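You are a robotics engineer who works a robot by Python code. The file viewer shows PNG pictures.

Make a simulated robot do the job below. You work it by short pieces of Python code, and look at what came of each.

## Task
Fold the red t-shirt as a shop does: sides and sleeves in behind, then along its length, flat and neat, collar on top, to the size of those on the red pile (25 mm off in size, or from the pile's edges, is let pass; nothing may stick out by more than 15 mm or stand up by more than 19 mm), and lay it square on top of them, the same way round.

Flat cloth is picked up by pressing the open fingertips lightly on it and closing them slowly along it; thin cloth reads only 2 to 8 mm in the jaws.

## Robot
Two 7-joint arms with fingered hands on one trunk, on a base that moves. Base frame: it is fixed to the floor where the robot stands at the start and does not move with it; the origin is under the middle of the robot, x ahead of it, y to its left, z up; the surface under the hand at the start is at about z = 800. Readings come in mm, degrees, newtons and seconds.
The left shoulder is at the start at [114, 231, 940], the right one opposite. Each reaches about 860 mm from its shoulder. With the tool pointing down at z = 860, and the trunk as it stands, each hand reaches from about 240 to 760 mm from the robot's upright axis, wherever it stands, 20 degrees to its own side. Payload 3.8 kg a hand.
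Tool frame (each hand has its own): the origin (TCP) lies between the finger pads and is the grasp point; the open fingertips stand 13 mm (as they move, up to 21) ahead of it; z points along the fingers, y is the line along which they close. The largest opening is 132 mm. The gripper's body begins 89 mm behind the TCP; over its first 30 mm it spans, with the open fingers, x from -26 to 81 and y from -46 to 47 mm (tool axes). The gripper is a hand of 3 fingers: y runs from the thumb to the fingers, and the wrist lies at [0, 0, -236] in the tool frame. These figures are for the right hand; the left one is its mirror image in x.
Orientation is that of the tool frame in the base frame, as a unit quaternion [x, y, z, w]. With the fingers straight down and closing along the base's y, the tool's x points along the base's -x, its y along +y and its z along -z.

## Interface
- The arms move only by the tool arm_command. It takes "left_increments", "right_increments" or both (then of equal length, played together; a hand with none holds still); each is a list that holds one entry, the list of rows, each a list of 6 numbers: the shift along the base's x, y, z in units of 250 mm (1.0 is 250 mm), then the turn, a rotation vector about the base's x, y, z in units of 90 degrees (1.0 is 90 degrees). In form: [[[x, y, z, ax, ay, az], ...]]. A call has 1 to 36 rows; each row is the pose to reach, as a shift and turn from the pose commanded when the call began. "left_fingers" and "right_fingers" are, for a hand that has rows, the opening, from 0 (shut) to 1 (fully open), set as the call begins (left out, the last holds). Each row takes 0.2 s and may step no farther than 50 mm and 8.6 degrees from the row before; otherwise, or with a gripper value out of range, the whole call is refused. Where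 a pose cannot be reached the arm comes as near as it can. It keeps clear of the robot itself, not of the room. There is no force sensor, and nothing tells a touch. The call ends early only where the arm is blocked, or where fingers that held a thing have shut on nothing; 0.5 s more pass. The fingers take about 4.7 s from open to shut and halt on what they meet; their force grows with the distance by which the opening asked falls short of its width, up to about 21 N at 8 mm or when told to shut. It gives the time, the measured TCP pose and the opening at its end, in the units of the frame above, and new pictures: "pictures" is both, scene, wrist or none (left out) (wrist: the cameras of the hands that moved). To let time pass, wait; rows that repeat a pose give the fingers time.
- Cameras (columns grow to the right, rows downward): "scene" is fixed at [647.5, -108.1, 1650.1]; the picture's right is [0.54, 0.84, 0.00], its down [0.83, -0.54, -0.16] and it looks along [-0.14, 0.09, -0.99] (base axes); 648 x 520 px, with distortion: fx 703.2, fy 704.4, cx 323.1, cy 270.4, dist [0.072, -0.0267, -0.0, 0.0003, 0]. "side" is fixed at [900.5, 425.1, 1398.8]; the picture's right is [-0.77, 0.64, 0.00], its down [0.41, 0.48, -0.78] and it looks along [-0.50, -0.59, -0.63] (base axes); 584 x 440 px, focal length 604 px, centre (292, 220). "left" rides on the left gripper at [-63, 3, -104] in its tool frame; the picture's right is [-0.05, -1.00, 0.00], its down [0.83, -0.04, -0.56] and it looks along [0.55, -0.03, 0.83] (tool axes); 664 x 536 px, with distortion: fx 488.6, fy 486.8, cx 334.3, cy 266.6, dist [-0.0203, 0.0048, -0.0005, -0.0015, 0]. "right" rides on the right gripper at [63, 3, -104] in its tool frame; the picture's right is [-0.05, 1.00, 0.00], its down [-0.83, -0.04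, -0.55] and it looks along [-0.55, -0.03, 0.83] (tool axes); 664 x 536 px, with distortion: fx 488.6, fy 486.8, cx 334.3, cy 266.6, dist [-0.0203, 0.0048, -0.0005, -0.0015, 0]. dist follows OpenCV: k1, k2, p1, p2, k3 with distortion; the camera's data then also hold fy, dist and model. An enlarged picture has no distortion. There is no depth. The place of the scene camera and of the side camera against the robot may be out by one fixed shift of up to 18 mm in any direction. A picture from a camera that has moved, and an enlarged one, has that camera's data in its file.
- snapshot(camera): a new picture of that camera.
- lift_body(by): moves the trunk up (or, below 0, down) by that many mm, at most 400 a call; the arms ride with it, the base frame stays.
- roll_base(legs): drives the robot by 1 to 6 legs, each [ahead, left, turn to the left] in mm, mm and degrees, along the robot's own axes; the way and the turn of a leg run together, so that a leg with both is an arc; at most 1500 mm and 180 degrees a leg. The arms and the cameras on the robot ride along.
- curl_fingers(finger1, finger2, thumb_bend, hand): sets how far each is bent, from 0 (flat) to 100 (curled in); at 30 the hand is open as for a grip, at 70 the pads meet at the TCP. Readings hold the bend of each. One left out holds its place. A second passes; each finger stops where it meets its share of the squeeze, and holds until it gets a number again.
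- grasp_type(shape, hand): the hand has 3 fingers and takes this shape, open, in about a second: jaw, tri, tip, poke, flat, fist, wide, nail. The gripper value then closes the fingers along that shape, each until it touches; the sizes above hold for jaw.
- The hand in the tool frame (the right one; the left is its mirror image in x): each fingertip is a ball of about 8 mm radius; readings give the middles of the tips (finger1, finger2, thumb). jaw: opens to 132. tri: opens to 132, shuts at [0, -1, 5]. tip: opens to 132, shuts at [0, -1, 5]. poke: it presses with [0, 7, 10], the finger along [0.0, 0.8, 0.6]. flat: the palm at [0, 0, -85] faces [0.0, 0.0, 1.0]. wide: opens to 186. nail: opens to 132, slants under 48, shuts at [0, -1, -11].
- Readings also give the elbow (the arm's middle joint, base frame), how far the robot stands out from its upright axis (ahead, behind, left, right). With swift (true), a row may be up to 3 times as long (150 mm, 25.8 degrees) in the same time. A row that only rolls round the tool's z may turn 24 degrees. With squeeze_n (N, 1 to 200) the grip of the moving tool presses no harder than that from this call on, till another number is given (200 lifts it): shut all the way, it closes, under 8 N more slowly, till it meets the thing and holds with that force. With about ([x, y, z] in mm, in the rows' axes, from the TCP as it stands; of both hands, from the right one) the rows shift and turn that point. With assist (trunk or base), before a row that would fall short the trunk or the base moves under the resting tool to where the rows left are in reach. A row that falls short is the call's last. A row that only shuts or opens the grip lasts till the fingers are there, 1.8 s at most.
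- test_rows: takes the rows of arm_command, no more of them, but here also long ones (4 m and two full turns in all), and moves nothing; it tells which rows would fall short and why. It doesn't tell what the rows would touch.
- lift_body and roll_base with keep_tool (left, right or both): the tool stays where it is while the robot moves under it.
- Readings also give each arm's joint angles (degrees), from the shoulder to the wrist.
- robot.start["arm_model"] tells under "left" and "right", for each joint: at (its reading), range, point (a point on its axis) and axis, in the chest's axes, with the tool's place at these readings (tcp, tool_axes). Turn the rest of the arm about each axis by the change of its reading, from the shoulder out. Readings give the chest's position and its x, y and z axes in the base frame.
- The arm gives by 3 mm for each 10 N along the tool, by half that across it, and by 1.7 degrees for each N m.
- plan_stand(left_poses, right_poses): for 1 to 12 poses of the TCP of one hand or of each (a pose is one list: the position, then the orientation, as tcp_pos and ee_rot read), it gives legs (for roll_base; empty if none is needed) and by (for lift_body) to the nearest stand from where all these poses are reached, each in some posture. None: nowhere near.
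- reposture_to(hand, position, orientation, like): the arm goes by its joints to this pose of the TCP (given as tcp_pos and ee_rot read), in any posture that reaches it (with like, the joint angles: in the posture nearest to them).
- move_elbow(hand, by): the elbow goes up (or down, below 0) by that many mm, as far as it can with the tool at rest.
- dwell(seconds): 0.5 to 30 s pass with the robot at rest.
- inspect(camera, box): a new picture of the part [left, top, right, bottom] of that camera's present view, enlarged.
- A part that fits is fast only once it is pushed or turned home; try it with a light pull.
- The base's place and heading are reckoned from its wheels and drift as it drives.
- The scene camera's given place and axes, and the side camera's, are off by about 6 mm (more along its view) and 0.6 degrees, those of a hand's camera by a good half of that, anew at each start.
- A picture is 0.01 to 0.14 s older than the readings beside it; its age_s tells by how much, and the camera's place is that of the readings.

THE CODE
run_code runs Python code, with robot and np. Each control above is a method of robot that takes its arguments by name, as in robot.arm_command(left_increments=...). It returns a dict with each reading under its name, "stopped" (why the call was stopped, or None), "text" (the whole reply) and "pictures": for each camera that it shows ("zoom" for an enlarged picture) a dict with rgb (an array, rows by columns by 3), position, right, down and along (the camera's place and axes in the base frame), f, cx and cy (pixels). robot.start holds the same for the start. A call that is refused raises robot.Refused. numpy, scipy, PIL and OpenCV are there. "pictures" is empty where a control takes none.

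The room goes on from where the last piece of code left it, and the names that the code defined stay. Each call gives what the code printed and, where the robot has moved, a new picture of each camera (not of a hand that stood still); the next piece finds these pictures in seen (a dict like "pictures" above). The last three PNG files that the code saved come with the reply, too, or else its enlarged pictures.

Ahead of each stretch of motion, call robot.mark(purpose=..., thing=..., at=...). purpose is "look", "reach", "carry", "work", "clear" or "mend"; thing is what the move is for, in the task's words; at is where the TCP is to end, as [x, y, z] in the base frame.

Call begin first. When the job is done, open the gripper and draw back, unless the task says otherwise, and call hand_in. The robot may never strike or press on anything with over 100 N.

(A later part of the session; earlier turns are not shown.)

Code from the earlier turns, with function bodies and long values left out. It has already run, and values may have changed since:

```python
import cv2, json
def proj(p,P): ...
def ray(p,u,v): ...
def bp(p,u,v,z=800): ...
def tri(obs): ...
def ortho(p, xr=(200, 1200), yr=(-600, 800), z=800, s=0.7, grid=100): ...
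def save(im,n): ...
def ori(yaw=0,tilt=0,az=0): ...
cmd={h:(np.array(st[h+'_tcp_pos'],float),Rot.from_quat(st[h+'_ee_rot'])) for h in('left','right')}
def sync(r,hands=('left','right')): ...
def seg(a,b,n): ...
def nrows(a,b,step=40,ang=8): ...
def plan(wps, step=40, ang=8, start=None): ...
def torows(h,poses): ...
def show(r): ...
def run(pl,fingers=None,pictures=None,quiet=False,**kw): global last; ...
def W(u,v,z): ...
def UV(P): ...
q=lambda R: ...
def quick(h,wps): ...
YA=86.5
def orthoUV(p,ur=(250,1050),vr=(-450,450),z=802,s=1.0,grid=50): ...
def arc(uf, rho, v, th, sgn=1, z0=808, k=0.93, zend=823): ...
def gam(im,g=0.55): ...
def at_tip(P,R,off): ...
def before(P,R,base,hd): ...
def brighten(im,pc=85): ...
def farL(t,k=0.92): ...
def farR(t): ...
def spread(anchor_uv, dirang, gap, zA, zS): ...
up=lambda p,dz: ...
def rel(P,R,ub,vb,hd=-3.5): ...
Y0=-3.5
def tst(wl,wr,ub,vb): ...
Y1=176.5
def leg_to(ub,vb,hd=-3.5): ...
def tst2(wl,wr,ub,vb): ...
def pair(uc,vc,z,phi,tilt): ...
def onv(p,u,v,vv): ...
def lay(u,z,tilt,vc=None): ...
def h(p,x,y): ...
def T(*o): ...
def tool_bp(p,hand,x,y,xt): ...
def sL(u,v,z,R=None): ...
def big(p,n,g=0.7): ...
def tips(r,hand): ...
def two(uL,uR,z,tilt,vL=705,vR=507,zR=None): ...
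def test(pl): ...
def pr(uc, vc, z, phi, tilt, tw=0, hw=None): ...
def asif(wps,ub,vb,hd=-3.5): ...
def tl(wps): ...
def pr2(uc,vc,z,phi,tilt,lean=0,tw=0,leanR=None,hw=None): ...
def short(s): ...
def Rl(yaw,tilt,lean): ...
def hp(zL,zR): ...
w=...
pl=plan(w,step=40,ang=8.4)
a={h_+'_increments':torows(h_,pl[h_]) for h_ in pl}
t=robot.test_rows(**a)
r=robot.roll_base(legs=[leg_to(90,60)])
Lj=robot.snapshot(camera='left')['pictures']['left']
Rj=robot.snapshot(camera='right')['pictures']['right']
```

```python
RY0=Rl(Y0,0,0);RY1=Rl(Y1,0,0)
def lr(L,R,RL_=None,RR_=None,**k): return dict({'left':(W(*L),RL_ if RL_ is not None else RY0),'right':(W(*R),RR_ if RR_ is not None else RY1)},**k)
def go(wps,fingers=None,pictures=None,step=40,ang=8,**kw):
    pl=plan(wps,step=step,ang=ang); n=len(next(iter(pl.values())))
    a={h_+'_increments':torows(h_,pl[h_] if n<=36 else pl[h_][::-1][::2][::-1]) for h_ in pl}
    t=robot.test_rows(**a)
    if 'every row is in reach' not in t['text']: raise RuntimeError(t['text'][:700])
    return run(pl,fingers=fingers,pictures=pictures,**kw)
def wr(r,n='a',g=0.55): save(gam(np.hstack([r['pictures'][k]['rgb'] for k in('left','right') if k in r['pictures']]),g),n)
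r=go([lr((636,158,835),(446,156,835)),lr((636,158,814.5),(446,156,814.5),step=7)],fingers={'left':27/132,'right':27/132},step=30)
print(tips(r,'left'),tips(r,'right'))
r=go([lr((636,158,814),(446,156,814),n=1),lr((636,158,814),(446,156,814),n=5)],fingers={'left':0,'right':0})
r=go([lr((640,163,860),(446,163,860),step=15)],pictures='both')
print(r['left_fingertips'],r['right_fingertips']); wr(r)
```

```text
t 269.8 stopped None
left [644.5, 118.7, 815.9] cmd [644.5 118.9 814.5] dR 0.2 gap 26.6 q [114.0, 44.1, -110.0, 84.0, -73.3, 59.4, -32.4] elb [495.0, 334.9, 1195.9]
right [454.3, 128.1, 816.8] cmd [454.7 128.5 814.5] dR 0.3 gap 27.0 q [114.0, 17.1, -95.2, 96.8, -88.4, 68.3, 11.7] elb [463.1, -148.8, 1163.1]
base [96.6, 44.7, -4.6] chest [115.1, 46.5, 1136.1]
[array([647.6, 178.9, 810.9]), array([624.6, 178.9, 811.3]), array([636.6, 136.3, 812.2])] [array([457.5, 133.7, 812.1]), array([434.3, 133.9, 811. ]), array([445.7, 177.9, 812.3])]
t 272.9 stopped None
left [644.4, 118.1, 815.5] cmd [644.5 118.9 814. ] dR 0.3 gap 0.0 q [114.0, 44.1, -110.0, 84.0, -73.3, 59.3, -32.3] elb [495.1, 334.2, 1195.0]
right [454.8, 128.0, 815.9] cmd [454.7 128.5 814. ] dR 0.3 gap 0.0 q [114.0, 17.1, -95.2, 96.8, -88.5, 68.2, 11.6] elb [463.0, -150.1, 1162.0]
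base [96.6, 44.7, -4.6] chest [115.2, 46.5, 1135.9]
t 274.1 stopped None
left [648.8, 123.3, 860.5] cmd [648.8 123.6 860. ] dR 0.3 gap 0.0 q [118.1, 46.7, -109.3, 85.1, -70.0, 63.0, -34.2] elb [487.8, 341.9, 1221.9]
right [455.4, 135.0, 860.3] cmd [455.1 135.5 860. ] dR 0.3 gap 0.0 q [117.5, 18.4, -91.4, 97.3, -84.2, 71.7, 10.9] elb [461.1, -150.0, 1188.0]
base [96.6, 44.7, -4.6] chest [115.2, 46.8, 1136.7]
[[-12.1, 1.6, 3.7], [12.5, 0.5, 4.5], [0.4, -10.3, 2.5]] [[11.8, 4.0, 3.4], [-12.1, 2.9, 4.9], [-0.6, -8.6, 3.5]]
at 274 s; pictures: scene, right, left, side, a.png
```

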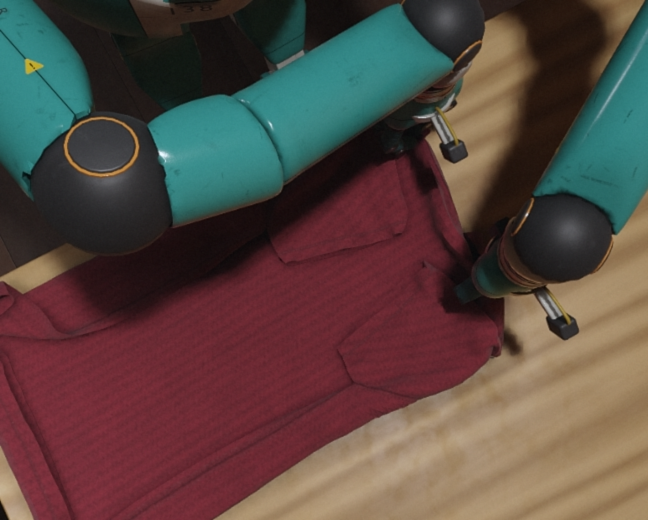

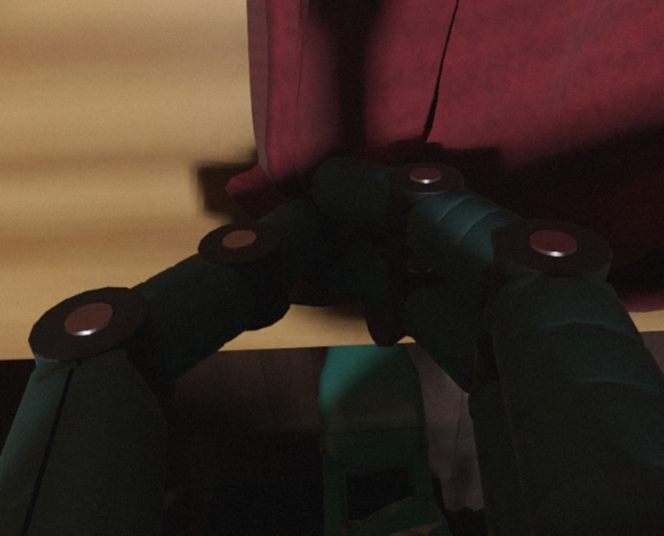

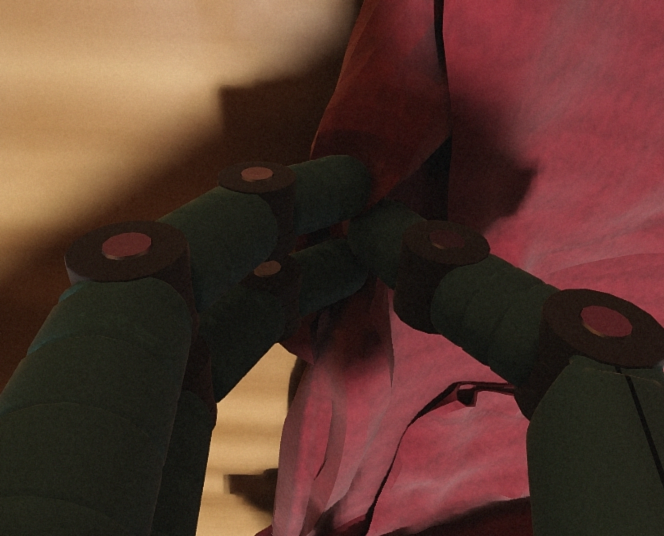

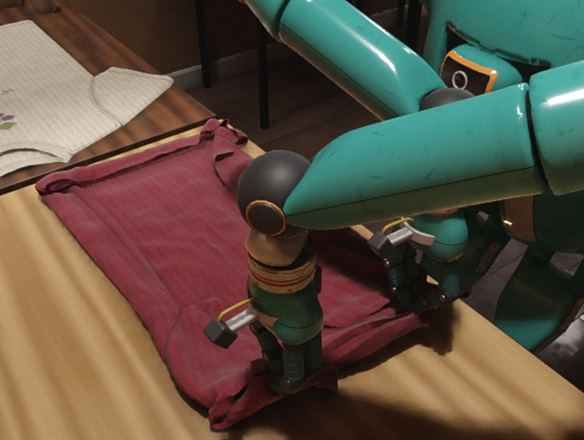

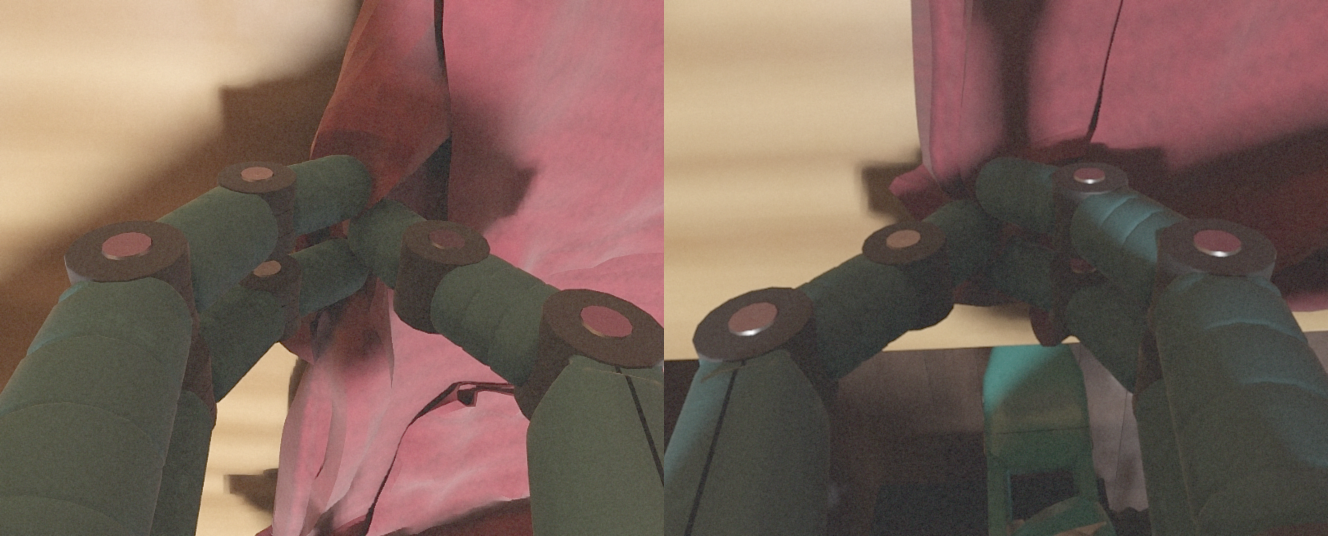

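```python
robot.mark(purpose='mend',thing='red t-shirt, drawn straight by its shoulders',at=[float(x) for x in W(668,290,822)])
r=go([lr((662,215,905),(468,222,905),Rl(Y0,-10,0),Rl(Y1,-10,0)),lr((668,280,862),(474,287,862),Rl(Y0,-25,0),Rl(Y1,-25,0))],step=25,pictures='both')
S10=r['pictures']['scene']
save(gam(orthoUV(S10,(300,900),(-450,450),808,1.4,50),0.75),'b'); wr(r)
```

```text
t 276.5 stopped None
left [684.0, 238.2, 862.5] cmd [683.8 238.7 862. ] dR 0.3 gap 0.0 q [120.0, 42.8, -118.7, 76.8, -78.6, 77.6, -36.3] elb [492.1, 320.9, 1222.0]
right [490.9, 257.9, 862.2] cmd [490.6 257.5 862. ] dR 0.3 gap 0.0 q [110.7, 13.3, -86.4, 86.2, -91.9, 52.2, 6.0] elb [461.0, -133.1, 1141.1]
base [96.6, 44.7, -4.6] chest [115.7, 46.8, 1135.6]
at 277 s; pictures: scene, right, left, side, b.png, a.png
```

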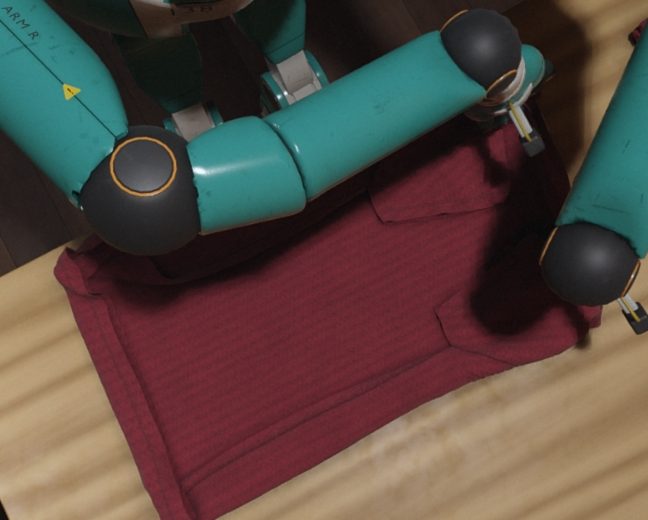

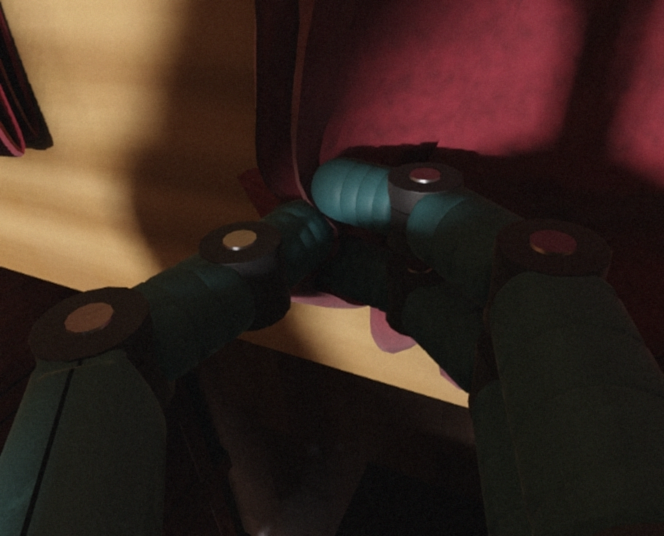

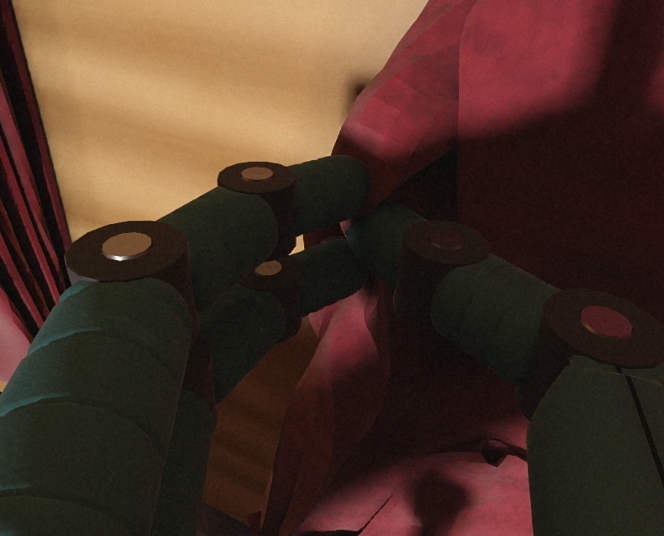

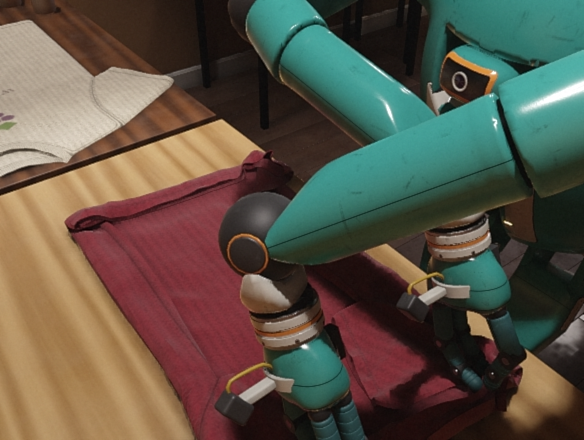

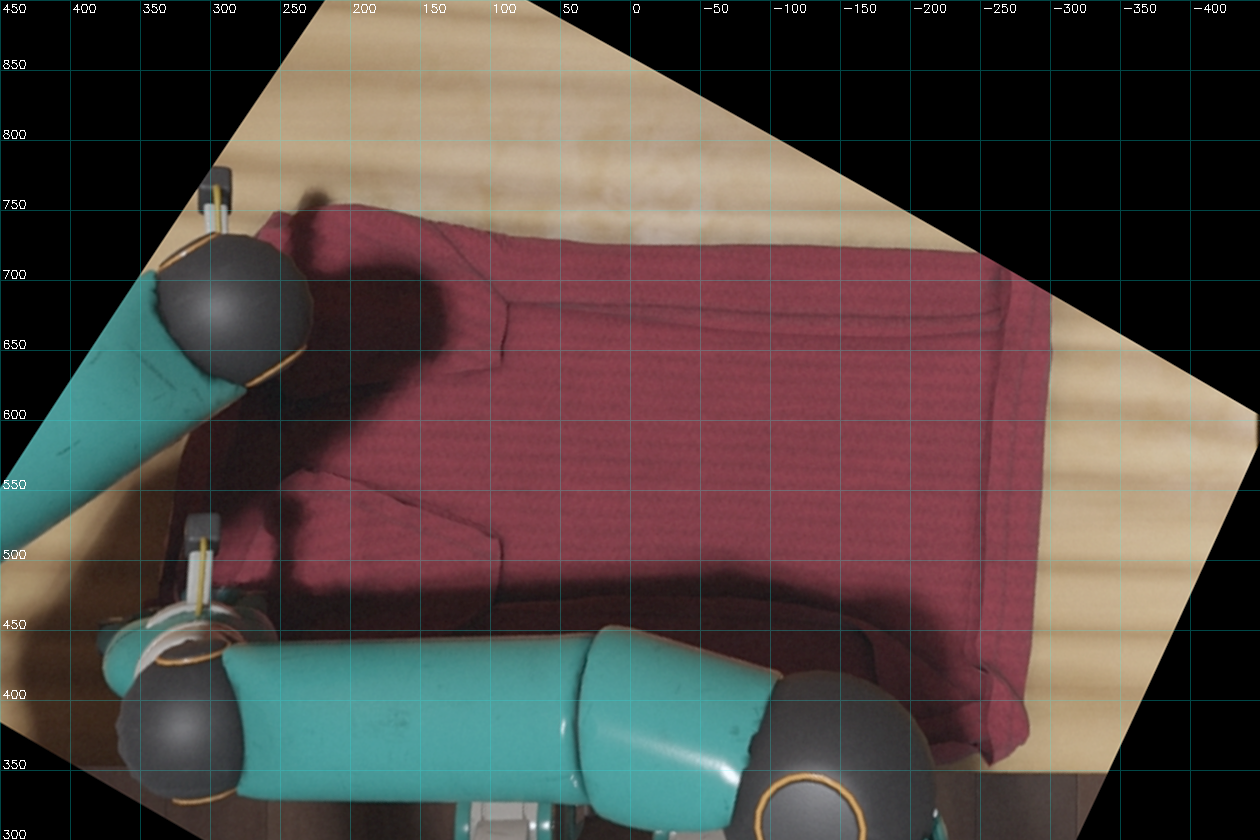

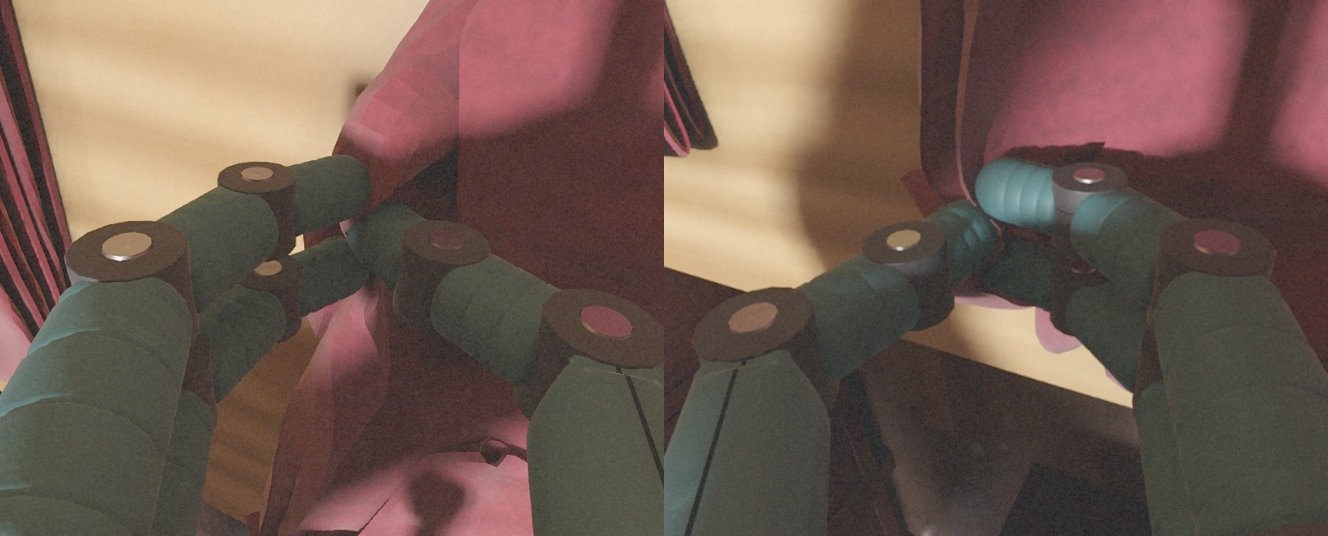

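```python
r=go([lr((668,292,826),(474,299,826),Rl(Y0,-22,0),Rl(Y1,-22,0))],step=13)
r=go([lr((668,295,865),(474,302,865),Rl(Y0,-18,0),Rl(Y1,-18,0),n=3),lr((645,95,885),(472,95,885))],fingers={'left':27/132,'right':27/132})
robot.mark(purpose='mend',thing='red t-shirt, turned hem brushed open',at=[float(x) for x in W(640,-350,821)])
r=robot.roll_base(legs=[leg_to(90,-240)]); last=r; sync(r); show(r)
print(tips(r,'left'),tips(r,'right'))
S11=r['pictures']['scene']
save(gam(orthoUV(S11,(300,900),(-450,450),808,1.4,50),0.75),'b')
Lk=robot.snapshot(camera='left')['pictures']['left']; Rk=robot.snapshot(camera='right')['pictures']['right']
save(gam(np.hstack([orthoUV(Lk,(330,740),(-350,-130),808,2.6,20),orthoUV(Rk,(330,740),(-350,-130),808,2.6,20)]),0.6),'a')
```

```text
t 278.0 stopped None
left [684.2, 250.3, 826.0] cmd [684.6 250.7 826. ] dR 0.2 gap 0.0 q [116.6, 43.8, -120.0, 76.4, -78.8, 71.8, -37.4] elb [493.9, 332.1, 1204.8]
right [491.3, 268.8, 826.0] cmd [491.4 269.5 826. ] dR 0.2 gap 0.0 q [109.0, 7.8, -88.7, 79.1, -91.9, 53.1, 3.9] elb [454.1, -107.0, 1122.0]
base [96.6, 44.7, -4.6] chest [115.6, 46.8, 1135.7]
t 280.4 stopped None
left [649.6, 55.6, 884.9] cmd [649.6  55.4 885. ] dR 0.4 gap 28.1 q [120.7, 37.5, -106.1, 77.3, -67.1, 67.9, -31.6] elb [494.9, 288.0, 1224.1]
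right [476.6, 65.9, 884.6] cmd [476.9  66.  885. ] dR 0.2 gap 27.4 q [117.6, 31.6, -90.9, 105.9, -82.8, 72.6, 6.1] elb [459.9, -221.0, 1206.1]
base [96.6, 44.8, -4.6] chest [115.8, 47.3, 1135.1]
t 283.6 stopped None
left [627.3, -221.0, 884.8] cmd [ 627.3 -221.   884.8] dR 0.0 gap 28.1 q [120.7, 37.5, -106.1, 77.4, -67.1, 67.9, -31.6] elb [468.1, 8.1, 1224.1]
right [454.0, -213.5, 884.9] cmd [ 454.  -213.5  884.9] dR 0.0 gap 27.4 q [117.6, 31.5, -90.9, 105.8, -82.8, 72.6, 6.1] elb [443.0, -501.0, 1205.9]
base [73.9, -237.5, -3.8] chest [94.1, -239.7, 1135.2]
[array([ 652. , -160.2,  879.9]), array([ 627.3, -160.7,  879.3]), array([ 640.2, -205.2,  881.8])] [array([ 477.8, -206.6,  879.7]), array([ 454.3, -207.2,  879. ]), array([ 466.4, -162.4,  881. ])]
at 284 s; pictures: scene, right, left, side, b.png, a.png
```

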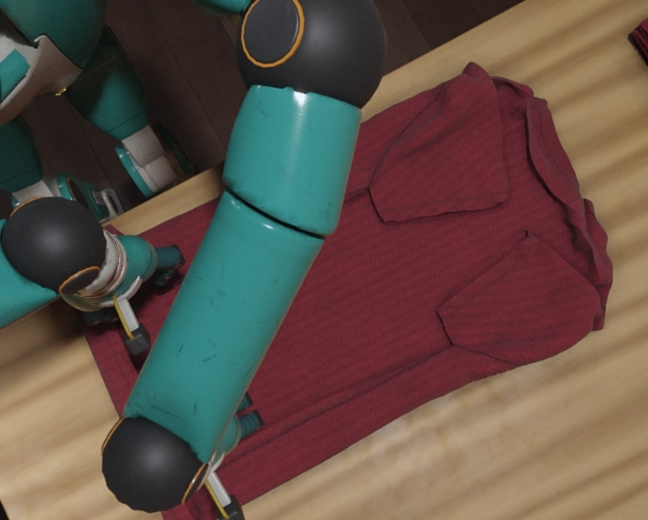

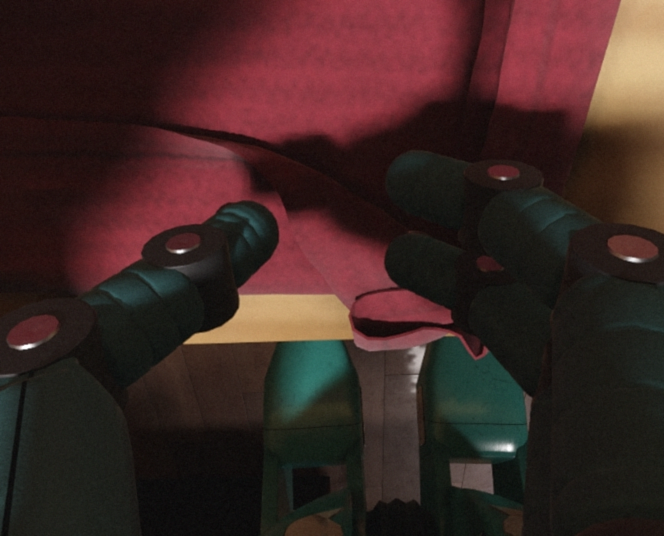

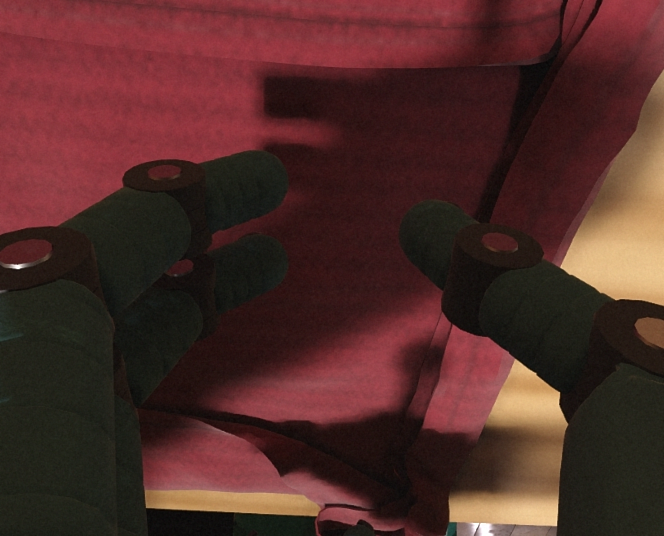

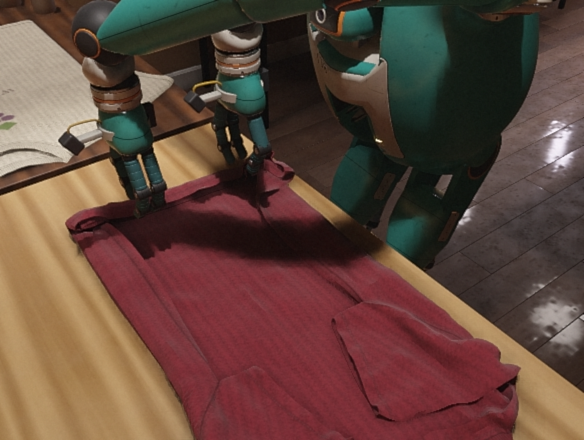

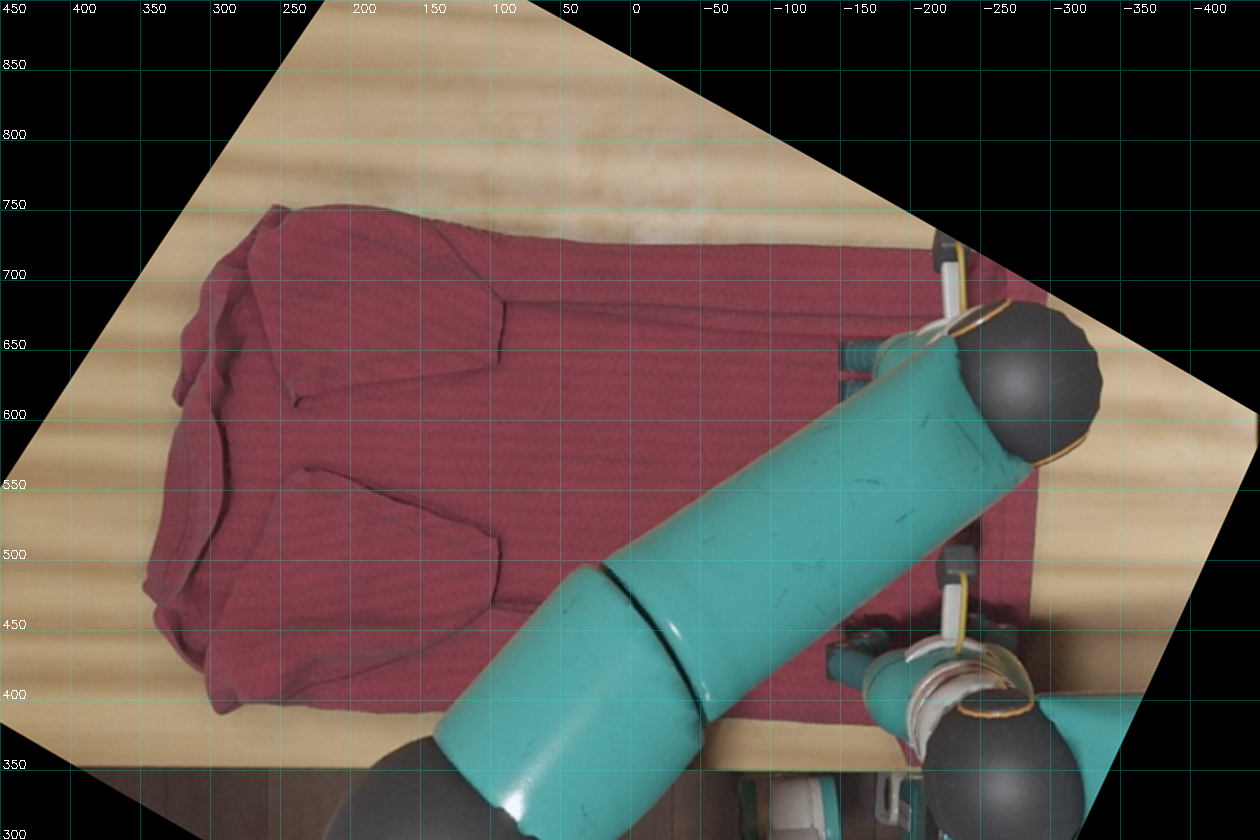

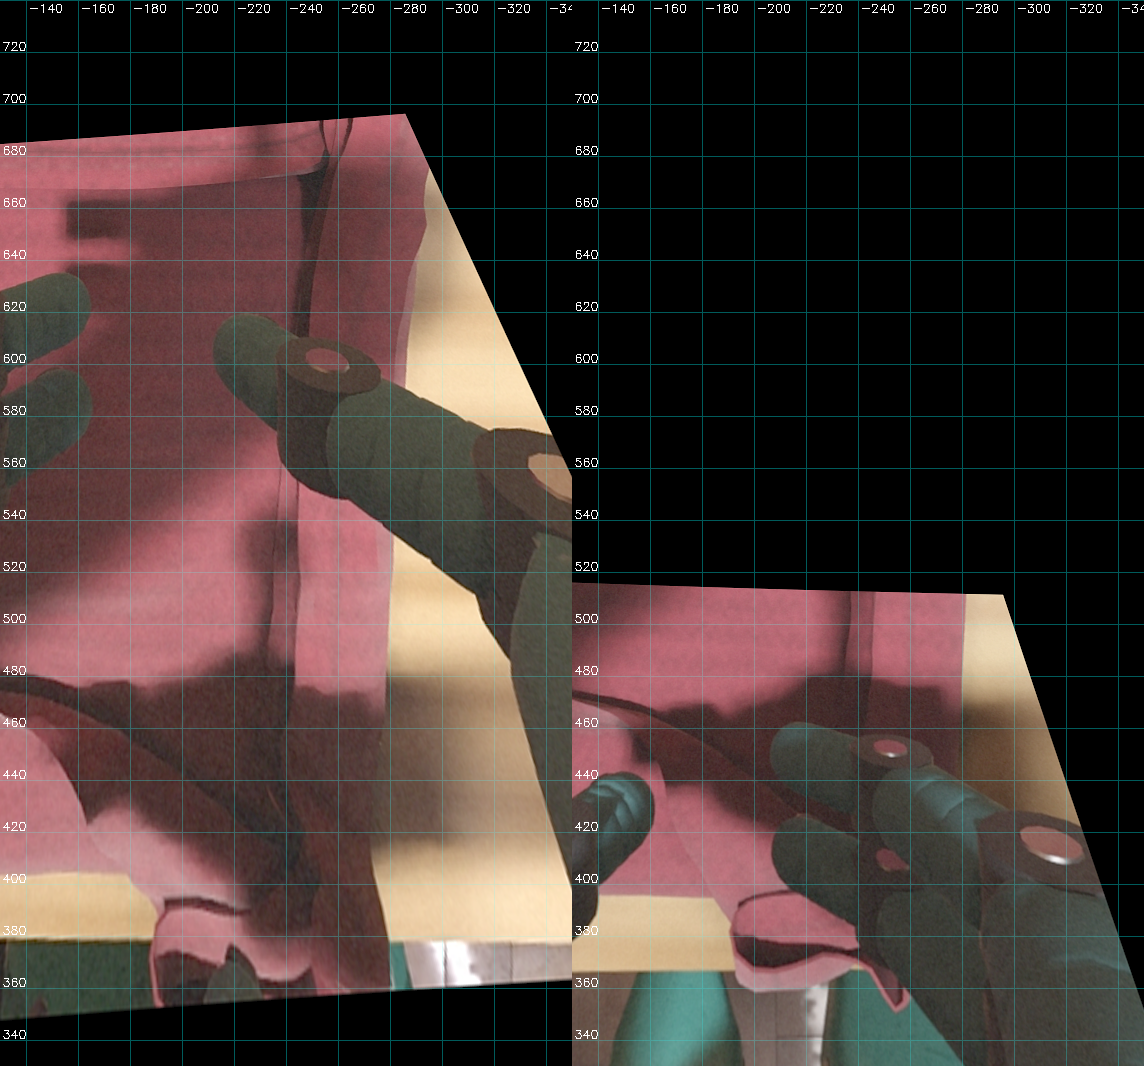

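```python
r=go([lr((645,-198,835),(470,-190,835)),lr((645,-208,821),(470,-200,821),n=2),lr((648,-350,821),(466,-345,821),step=14),lr((648,-356,860),(466,-352,860),n=2)],step=30,pictures='both')
wr(r)
z_=robot.inspect(camera='side',box=[20,110,330,310])['pictures']['zoom']
save(cv2.resize(gam(z_['rgb'],0.6),None,fx=2,fy=2),'b')
```

```text
t 287.5 stopped None
left [625.1, -395.4, 860.0] cmd [ 625.1 -394.9  860. ] dR 0.5 gap 27.8 q [116.3, 1.8, -99.9, 31.7, -65.5, 77.9, -38.8] elb [432.1, -174.0, 1148.0]
right [443.3, -380.5, 859.7] cmd [ 443.6 -379.8  860. ] dR 0.1 gap 27.4 q [112.5, 59.3, -98.7, 125.5, -90.1, 67.1, -1.5] elb [391.1, -651.0, 1212.0]
base [73.9, -237.7, -3.8] chest [93.8, -240.5, 1135.9]
at 288 s; pictures: scene, right, left, side, a.png, b.png
```

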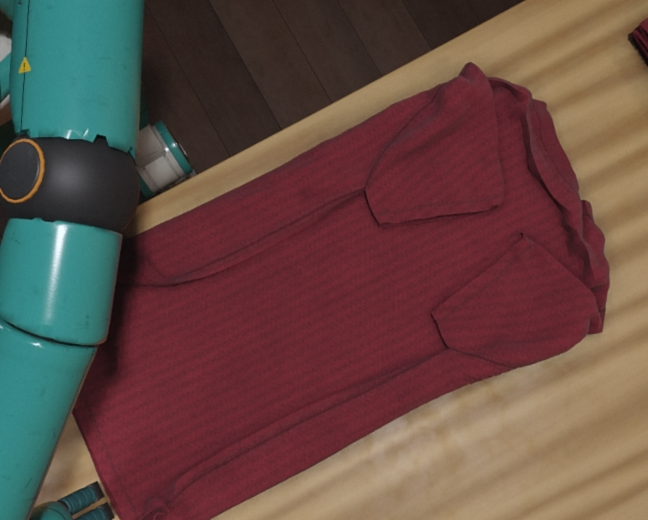

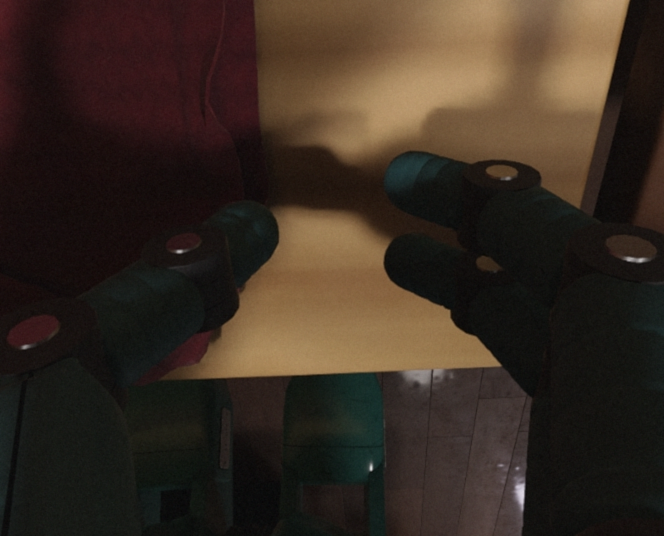

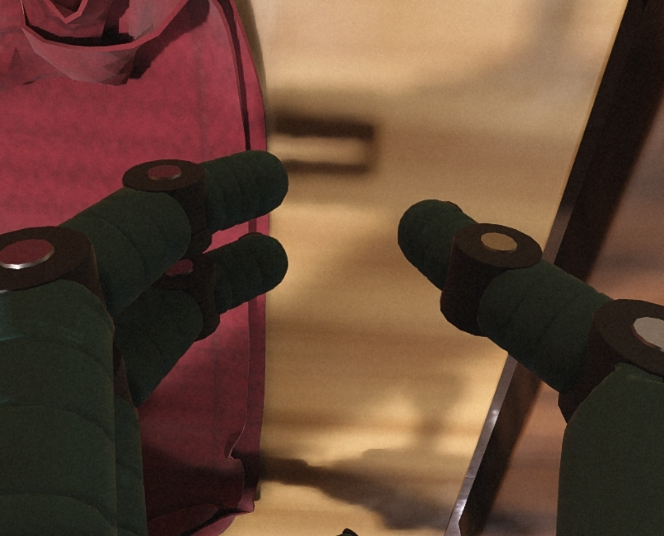

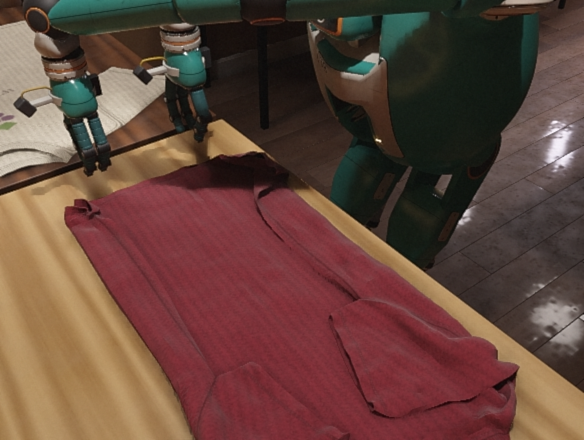

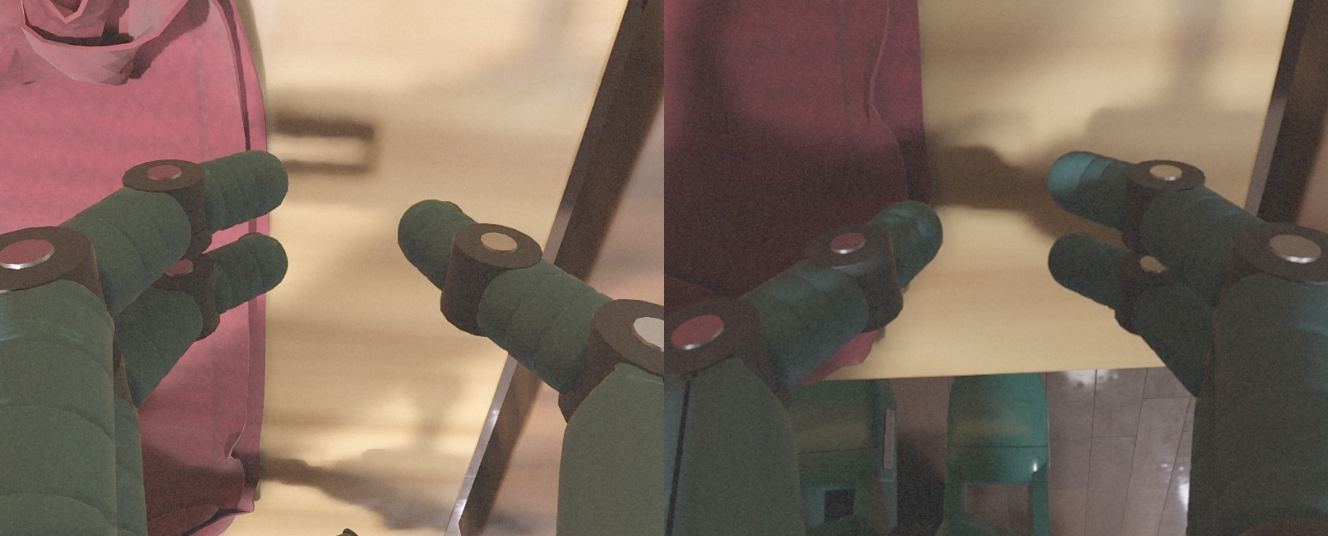

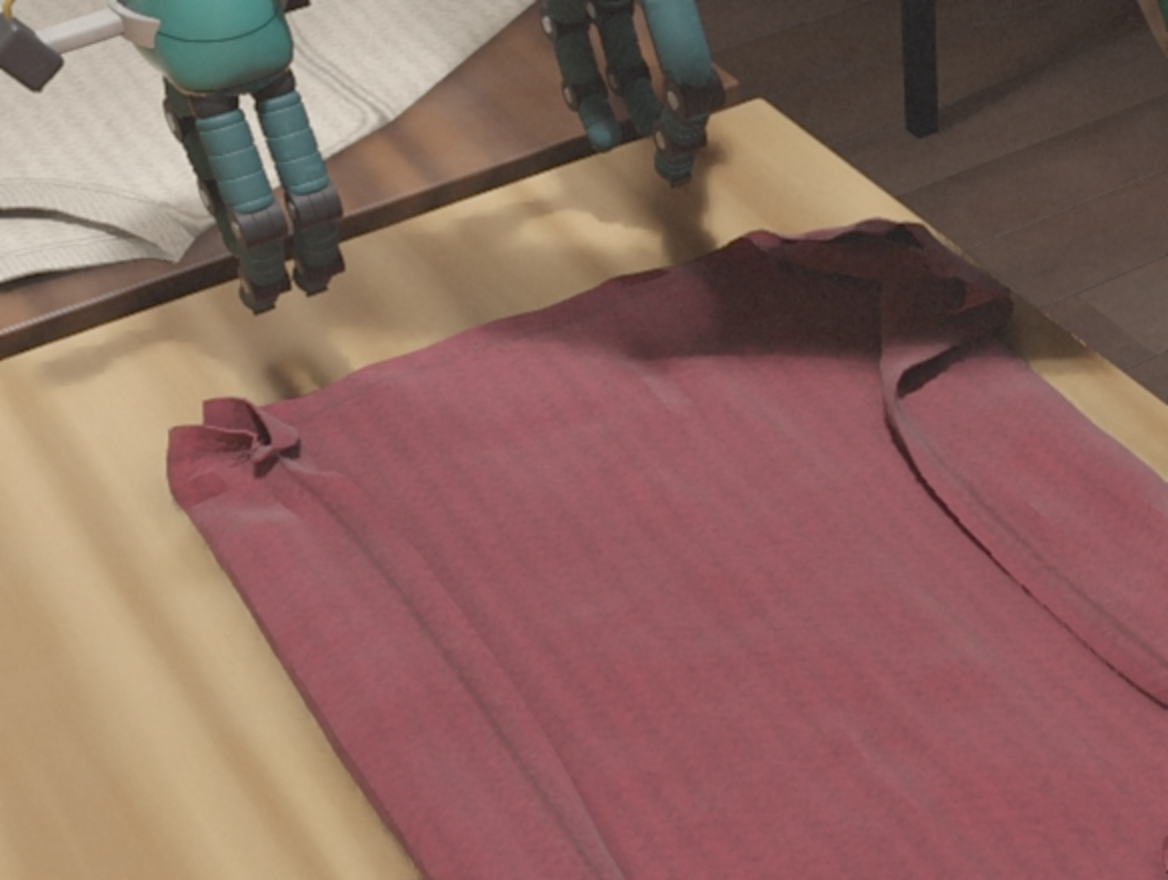

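```python
Lm2,Rm2=r['pictures']['left'],r['pictures']['right']
robot.mark(purpose='mend',thing='red t-shirt, collar smoothed',at=[float(x) for x in W(570,325,816)])
r=go([lr((600,-120,905),(450,-440,905),Rl(30,0,0)),lr((565,110,900),(440,-520,915),Rl(YA,0,0))],fingers={'left':110/132,'right':36/132})
r=robot.roll_base(legs=[leg_to(90,-40)]); last=r; sync(r); show(r)
print(tips(r,'left'),tips(r,'right'))
S12=r['pictures']['scene']; D12=robot.snapshot(camera='side')['pictures']['side']
save(gam(orthoUV(S12,(300,900),(-450,450),808,1.4,50),0.75),'b')
Ln=robot.snapshot(camera='left')['pictures']['left']; Rn=robot.snapshot(camera='right')['pictures']['right']
save(gam(np.hstack([Ln['rgb'],Rn['rgb']]),0.55),'a')
```

```text
t 291.1 stopped None
left [570.8, 74.4, 900.0] cmd [570.7  75.3 900. ] dR 0.3 gap 109.5 q [126.6, 82.7, -122.2, 104.1, -72.3, 63.5, 36.2] elb [346.1, 225.1, 1262.1]
right [407.7, -546.9, 914.4] cmd [ 407.4 -545.9  915. ] dR 0.4 gap 36.3 q [113.6, 95.6, -98.9, 135.1, -83.5, 72.4, -29.4] elb [229.9, -771.0, 1238.0]
base [73.9, -237.8, -3.8] chest [93.9, -240.9, 1135.9]
t 293.8 stopped None
left [583.3, 261.0, 900.1] cmd [583.3 261.  900.1] dR 0.0 gap 109.5 q [126.6, 82.7, -122.2, 104.1, -72.4, 63.5, 36.2] elb [359.2, 410.9, 1262.2]
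right [420.1, -360.0, 914.6] cmd [ 420.1 -360.   914.6] dR 0.0 gap 36.3 q [113.6, 95.6, -98.9, 135.2, -83.5, 72.5, -29.4] elb [241.9, -584.1, 1238.0]
base [85.1, -51.0, -3.8] chest [106.4, -53.8, 1135.8]
[array([503. , 307.8, 895.2]), array([503.1, 284.2, 895.1]), array([631.4, 296.2, 896.4])] [array([ 453.6, -359. ,  909.6]), array([ 428.9, -359.4,  910.2]), array([ 441.3, -307.3,  910.3])]
at 294 s; pictures: scene, right, left, side, b.png, a.png
```

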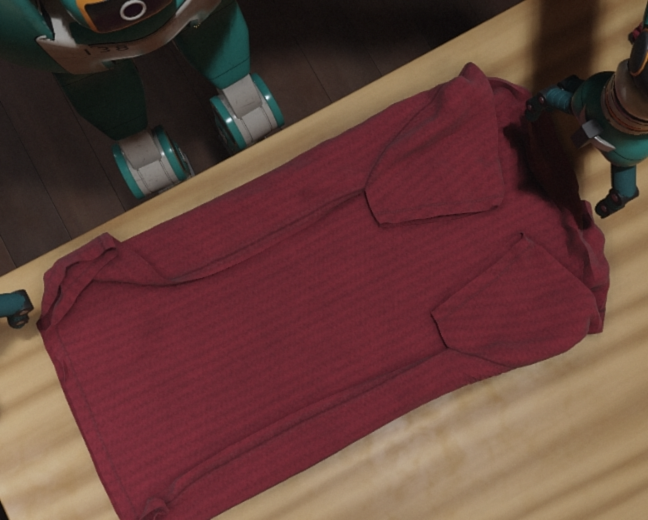

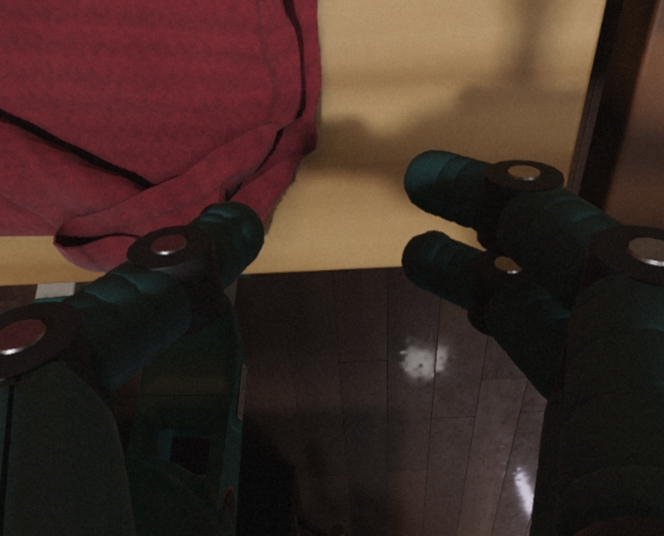

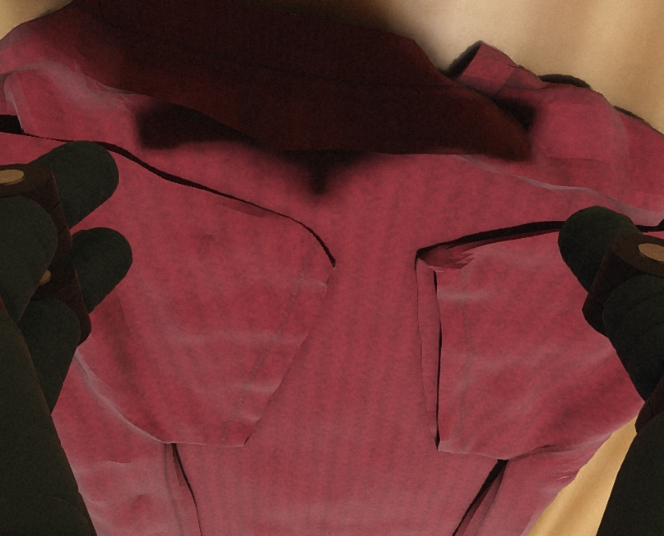

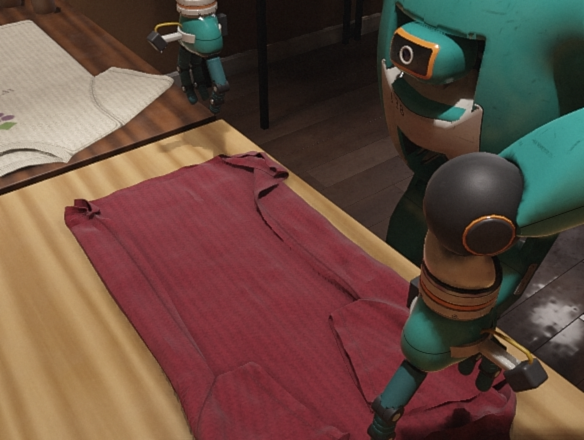

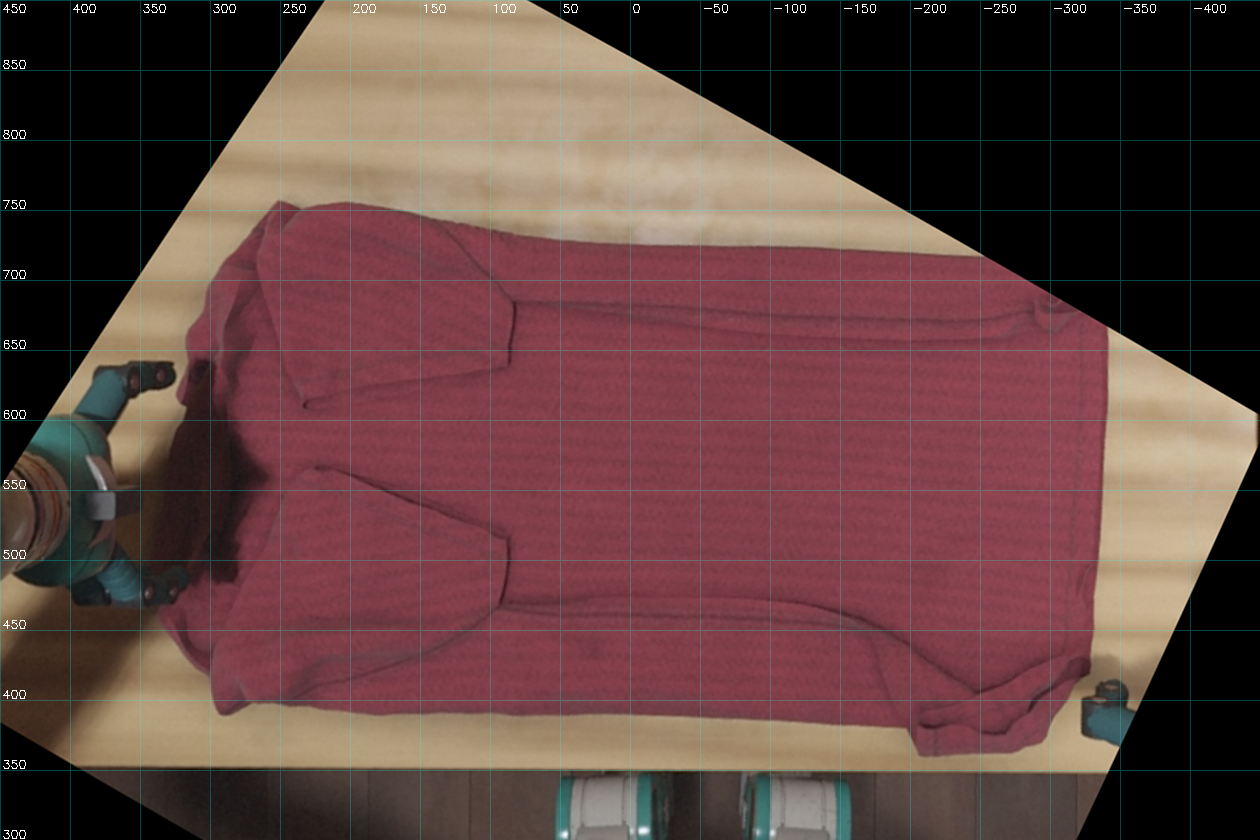

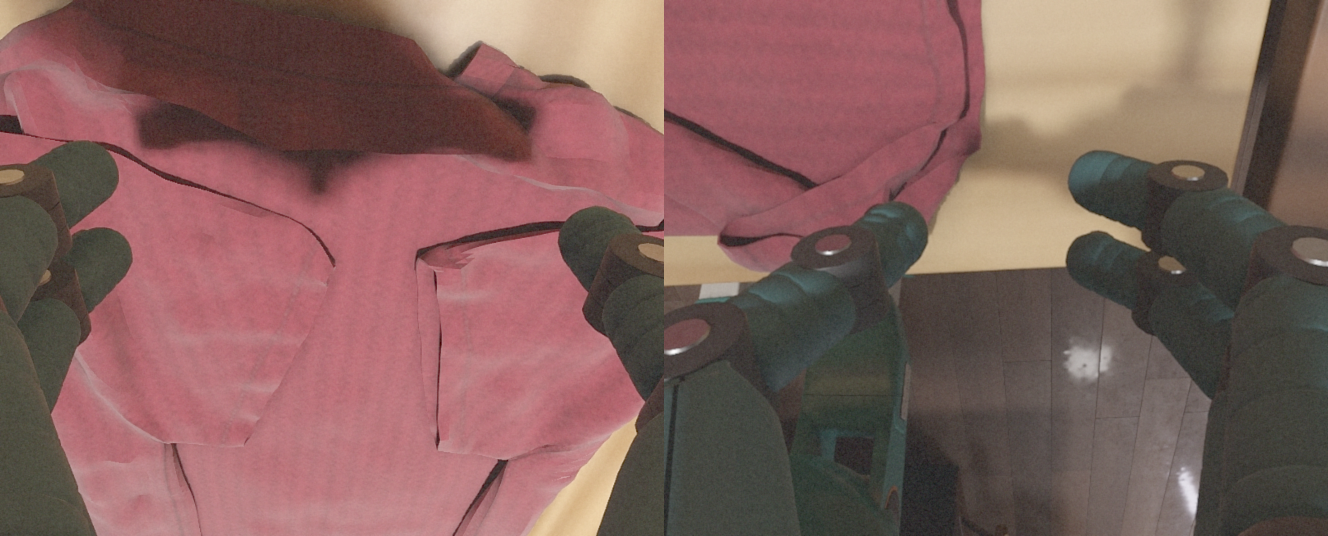

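```python
za=robot.inspect(camera='scene',box=[20,210,190,350])['pictures']['zoom']
zb=robot.inspect(camera='side',box=[205,135,305,215])['pictures']['zoom']
save(np.hstack([gam(orthoUV(za,(340,500),(-340,-140),810,4,20),0.6),cv2.resize(gam(zb['rgb'],0.55),(800,640))]),'a')
zc=robot.inspect(camera='scene',box=[440,40,640,350])['pictures']['zoom']
save(np.hstack([gam(orthoUV(zc,(370,780),(190,370),808,2.6,20),0.5),gam(orthoUV(Ln,(370,780),(190,370),808,2.6,20),0.5),gam(orthoUV(S11,(370,780),(190,370),808,2.6,20),0.6)]),'b')
```

```text
at 294 s; pictures: a.png, b.png
```

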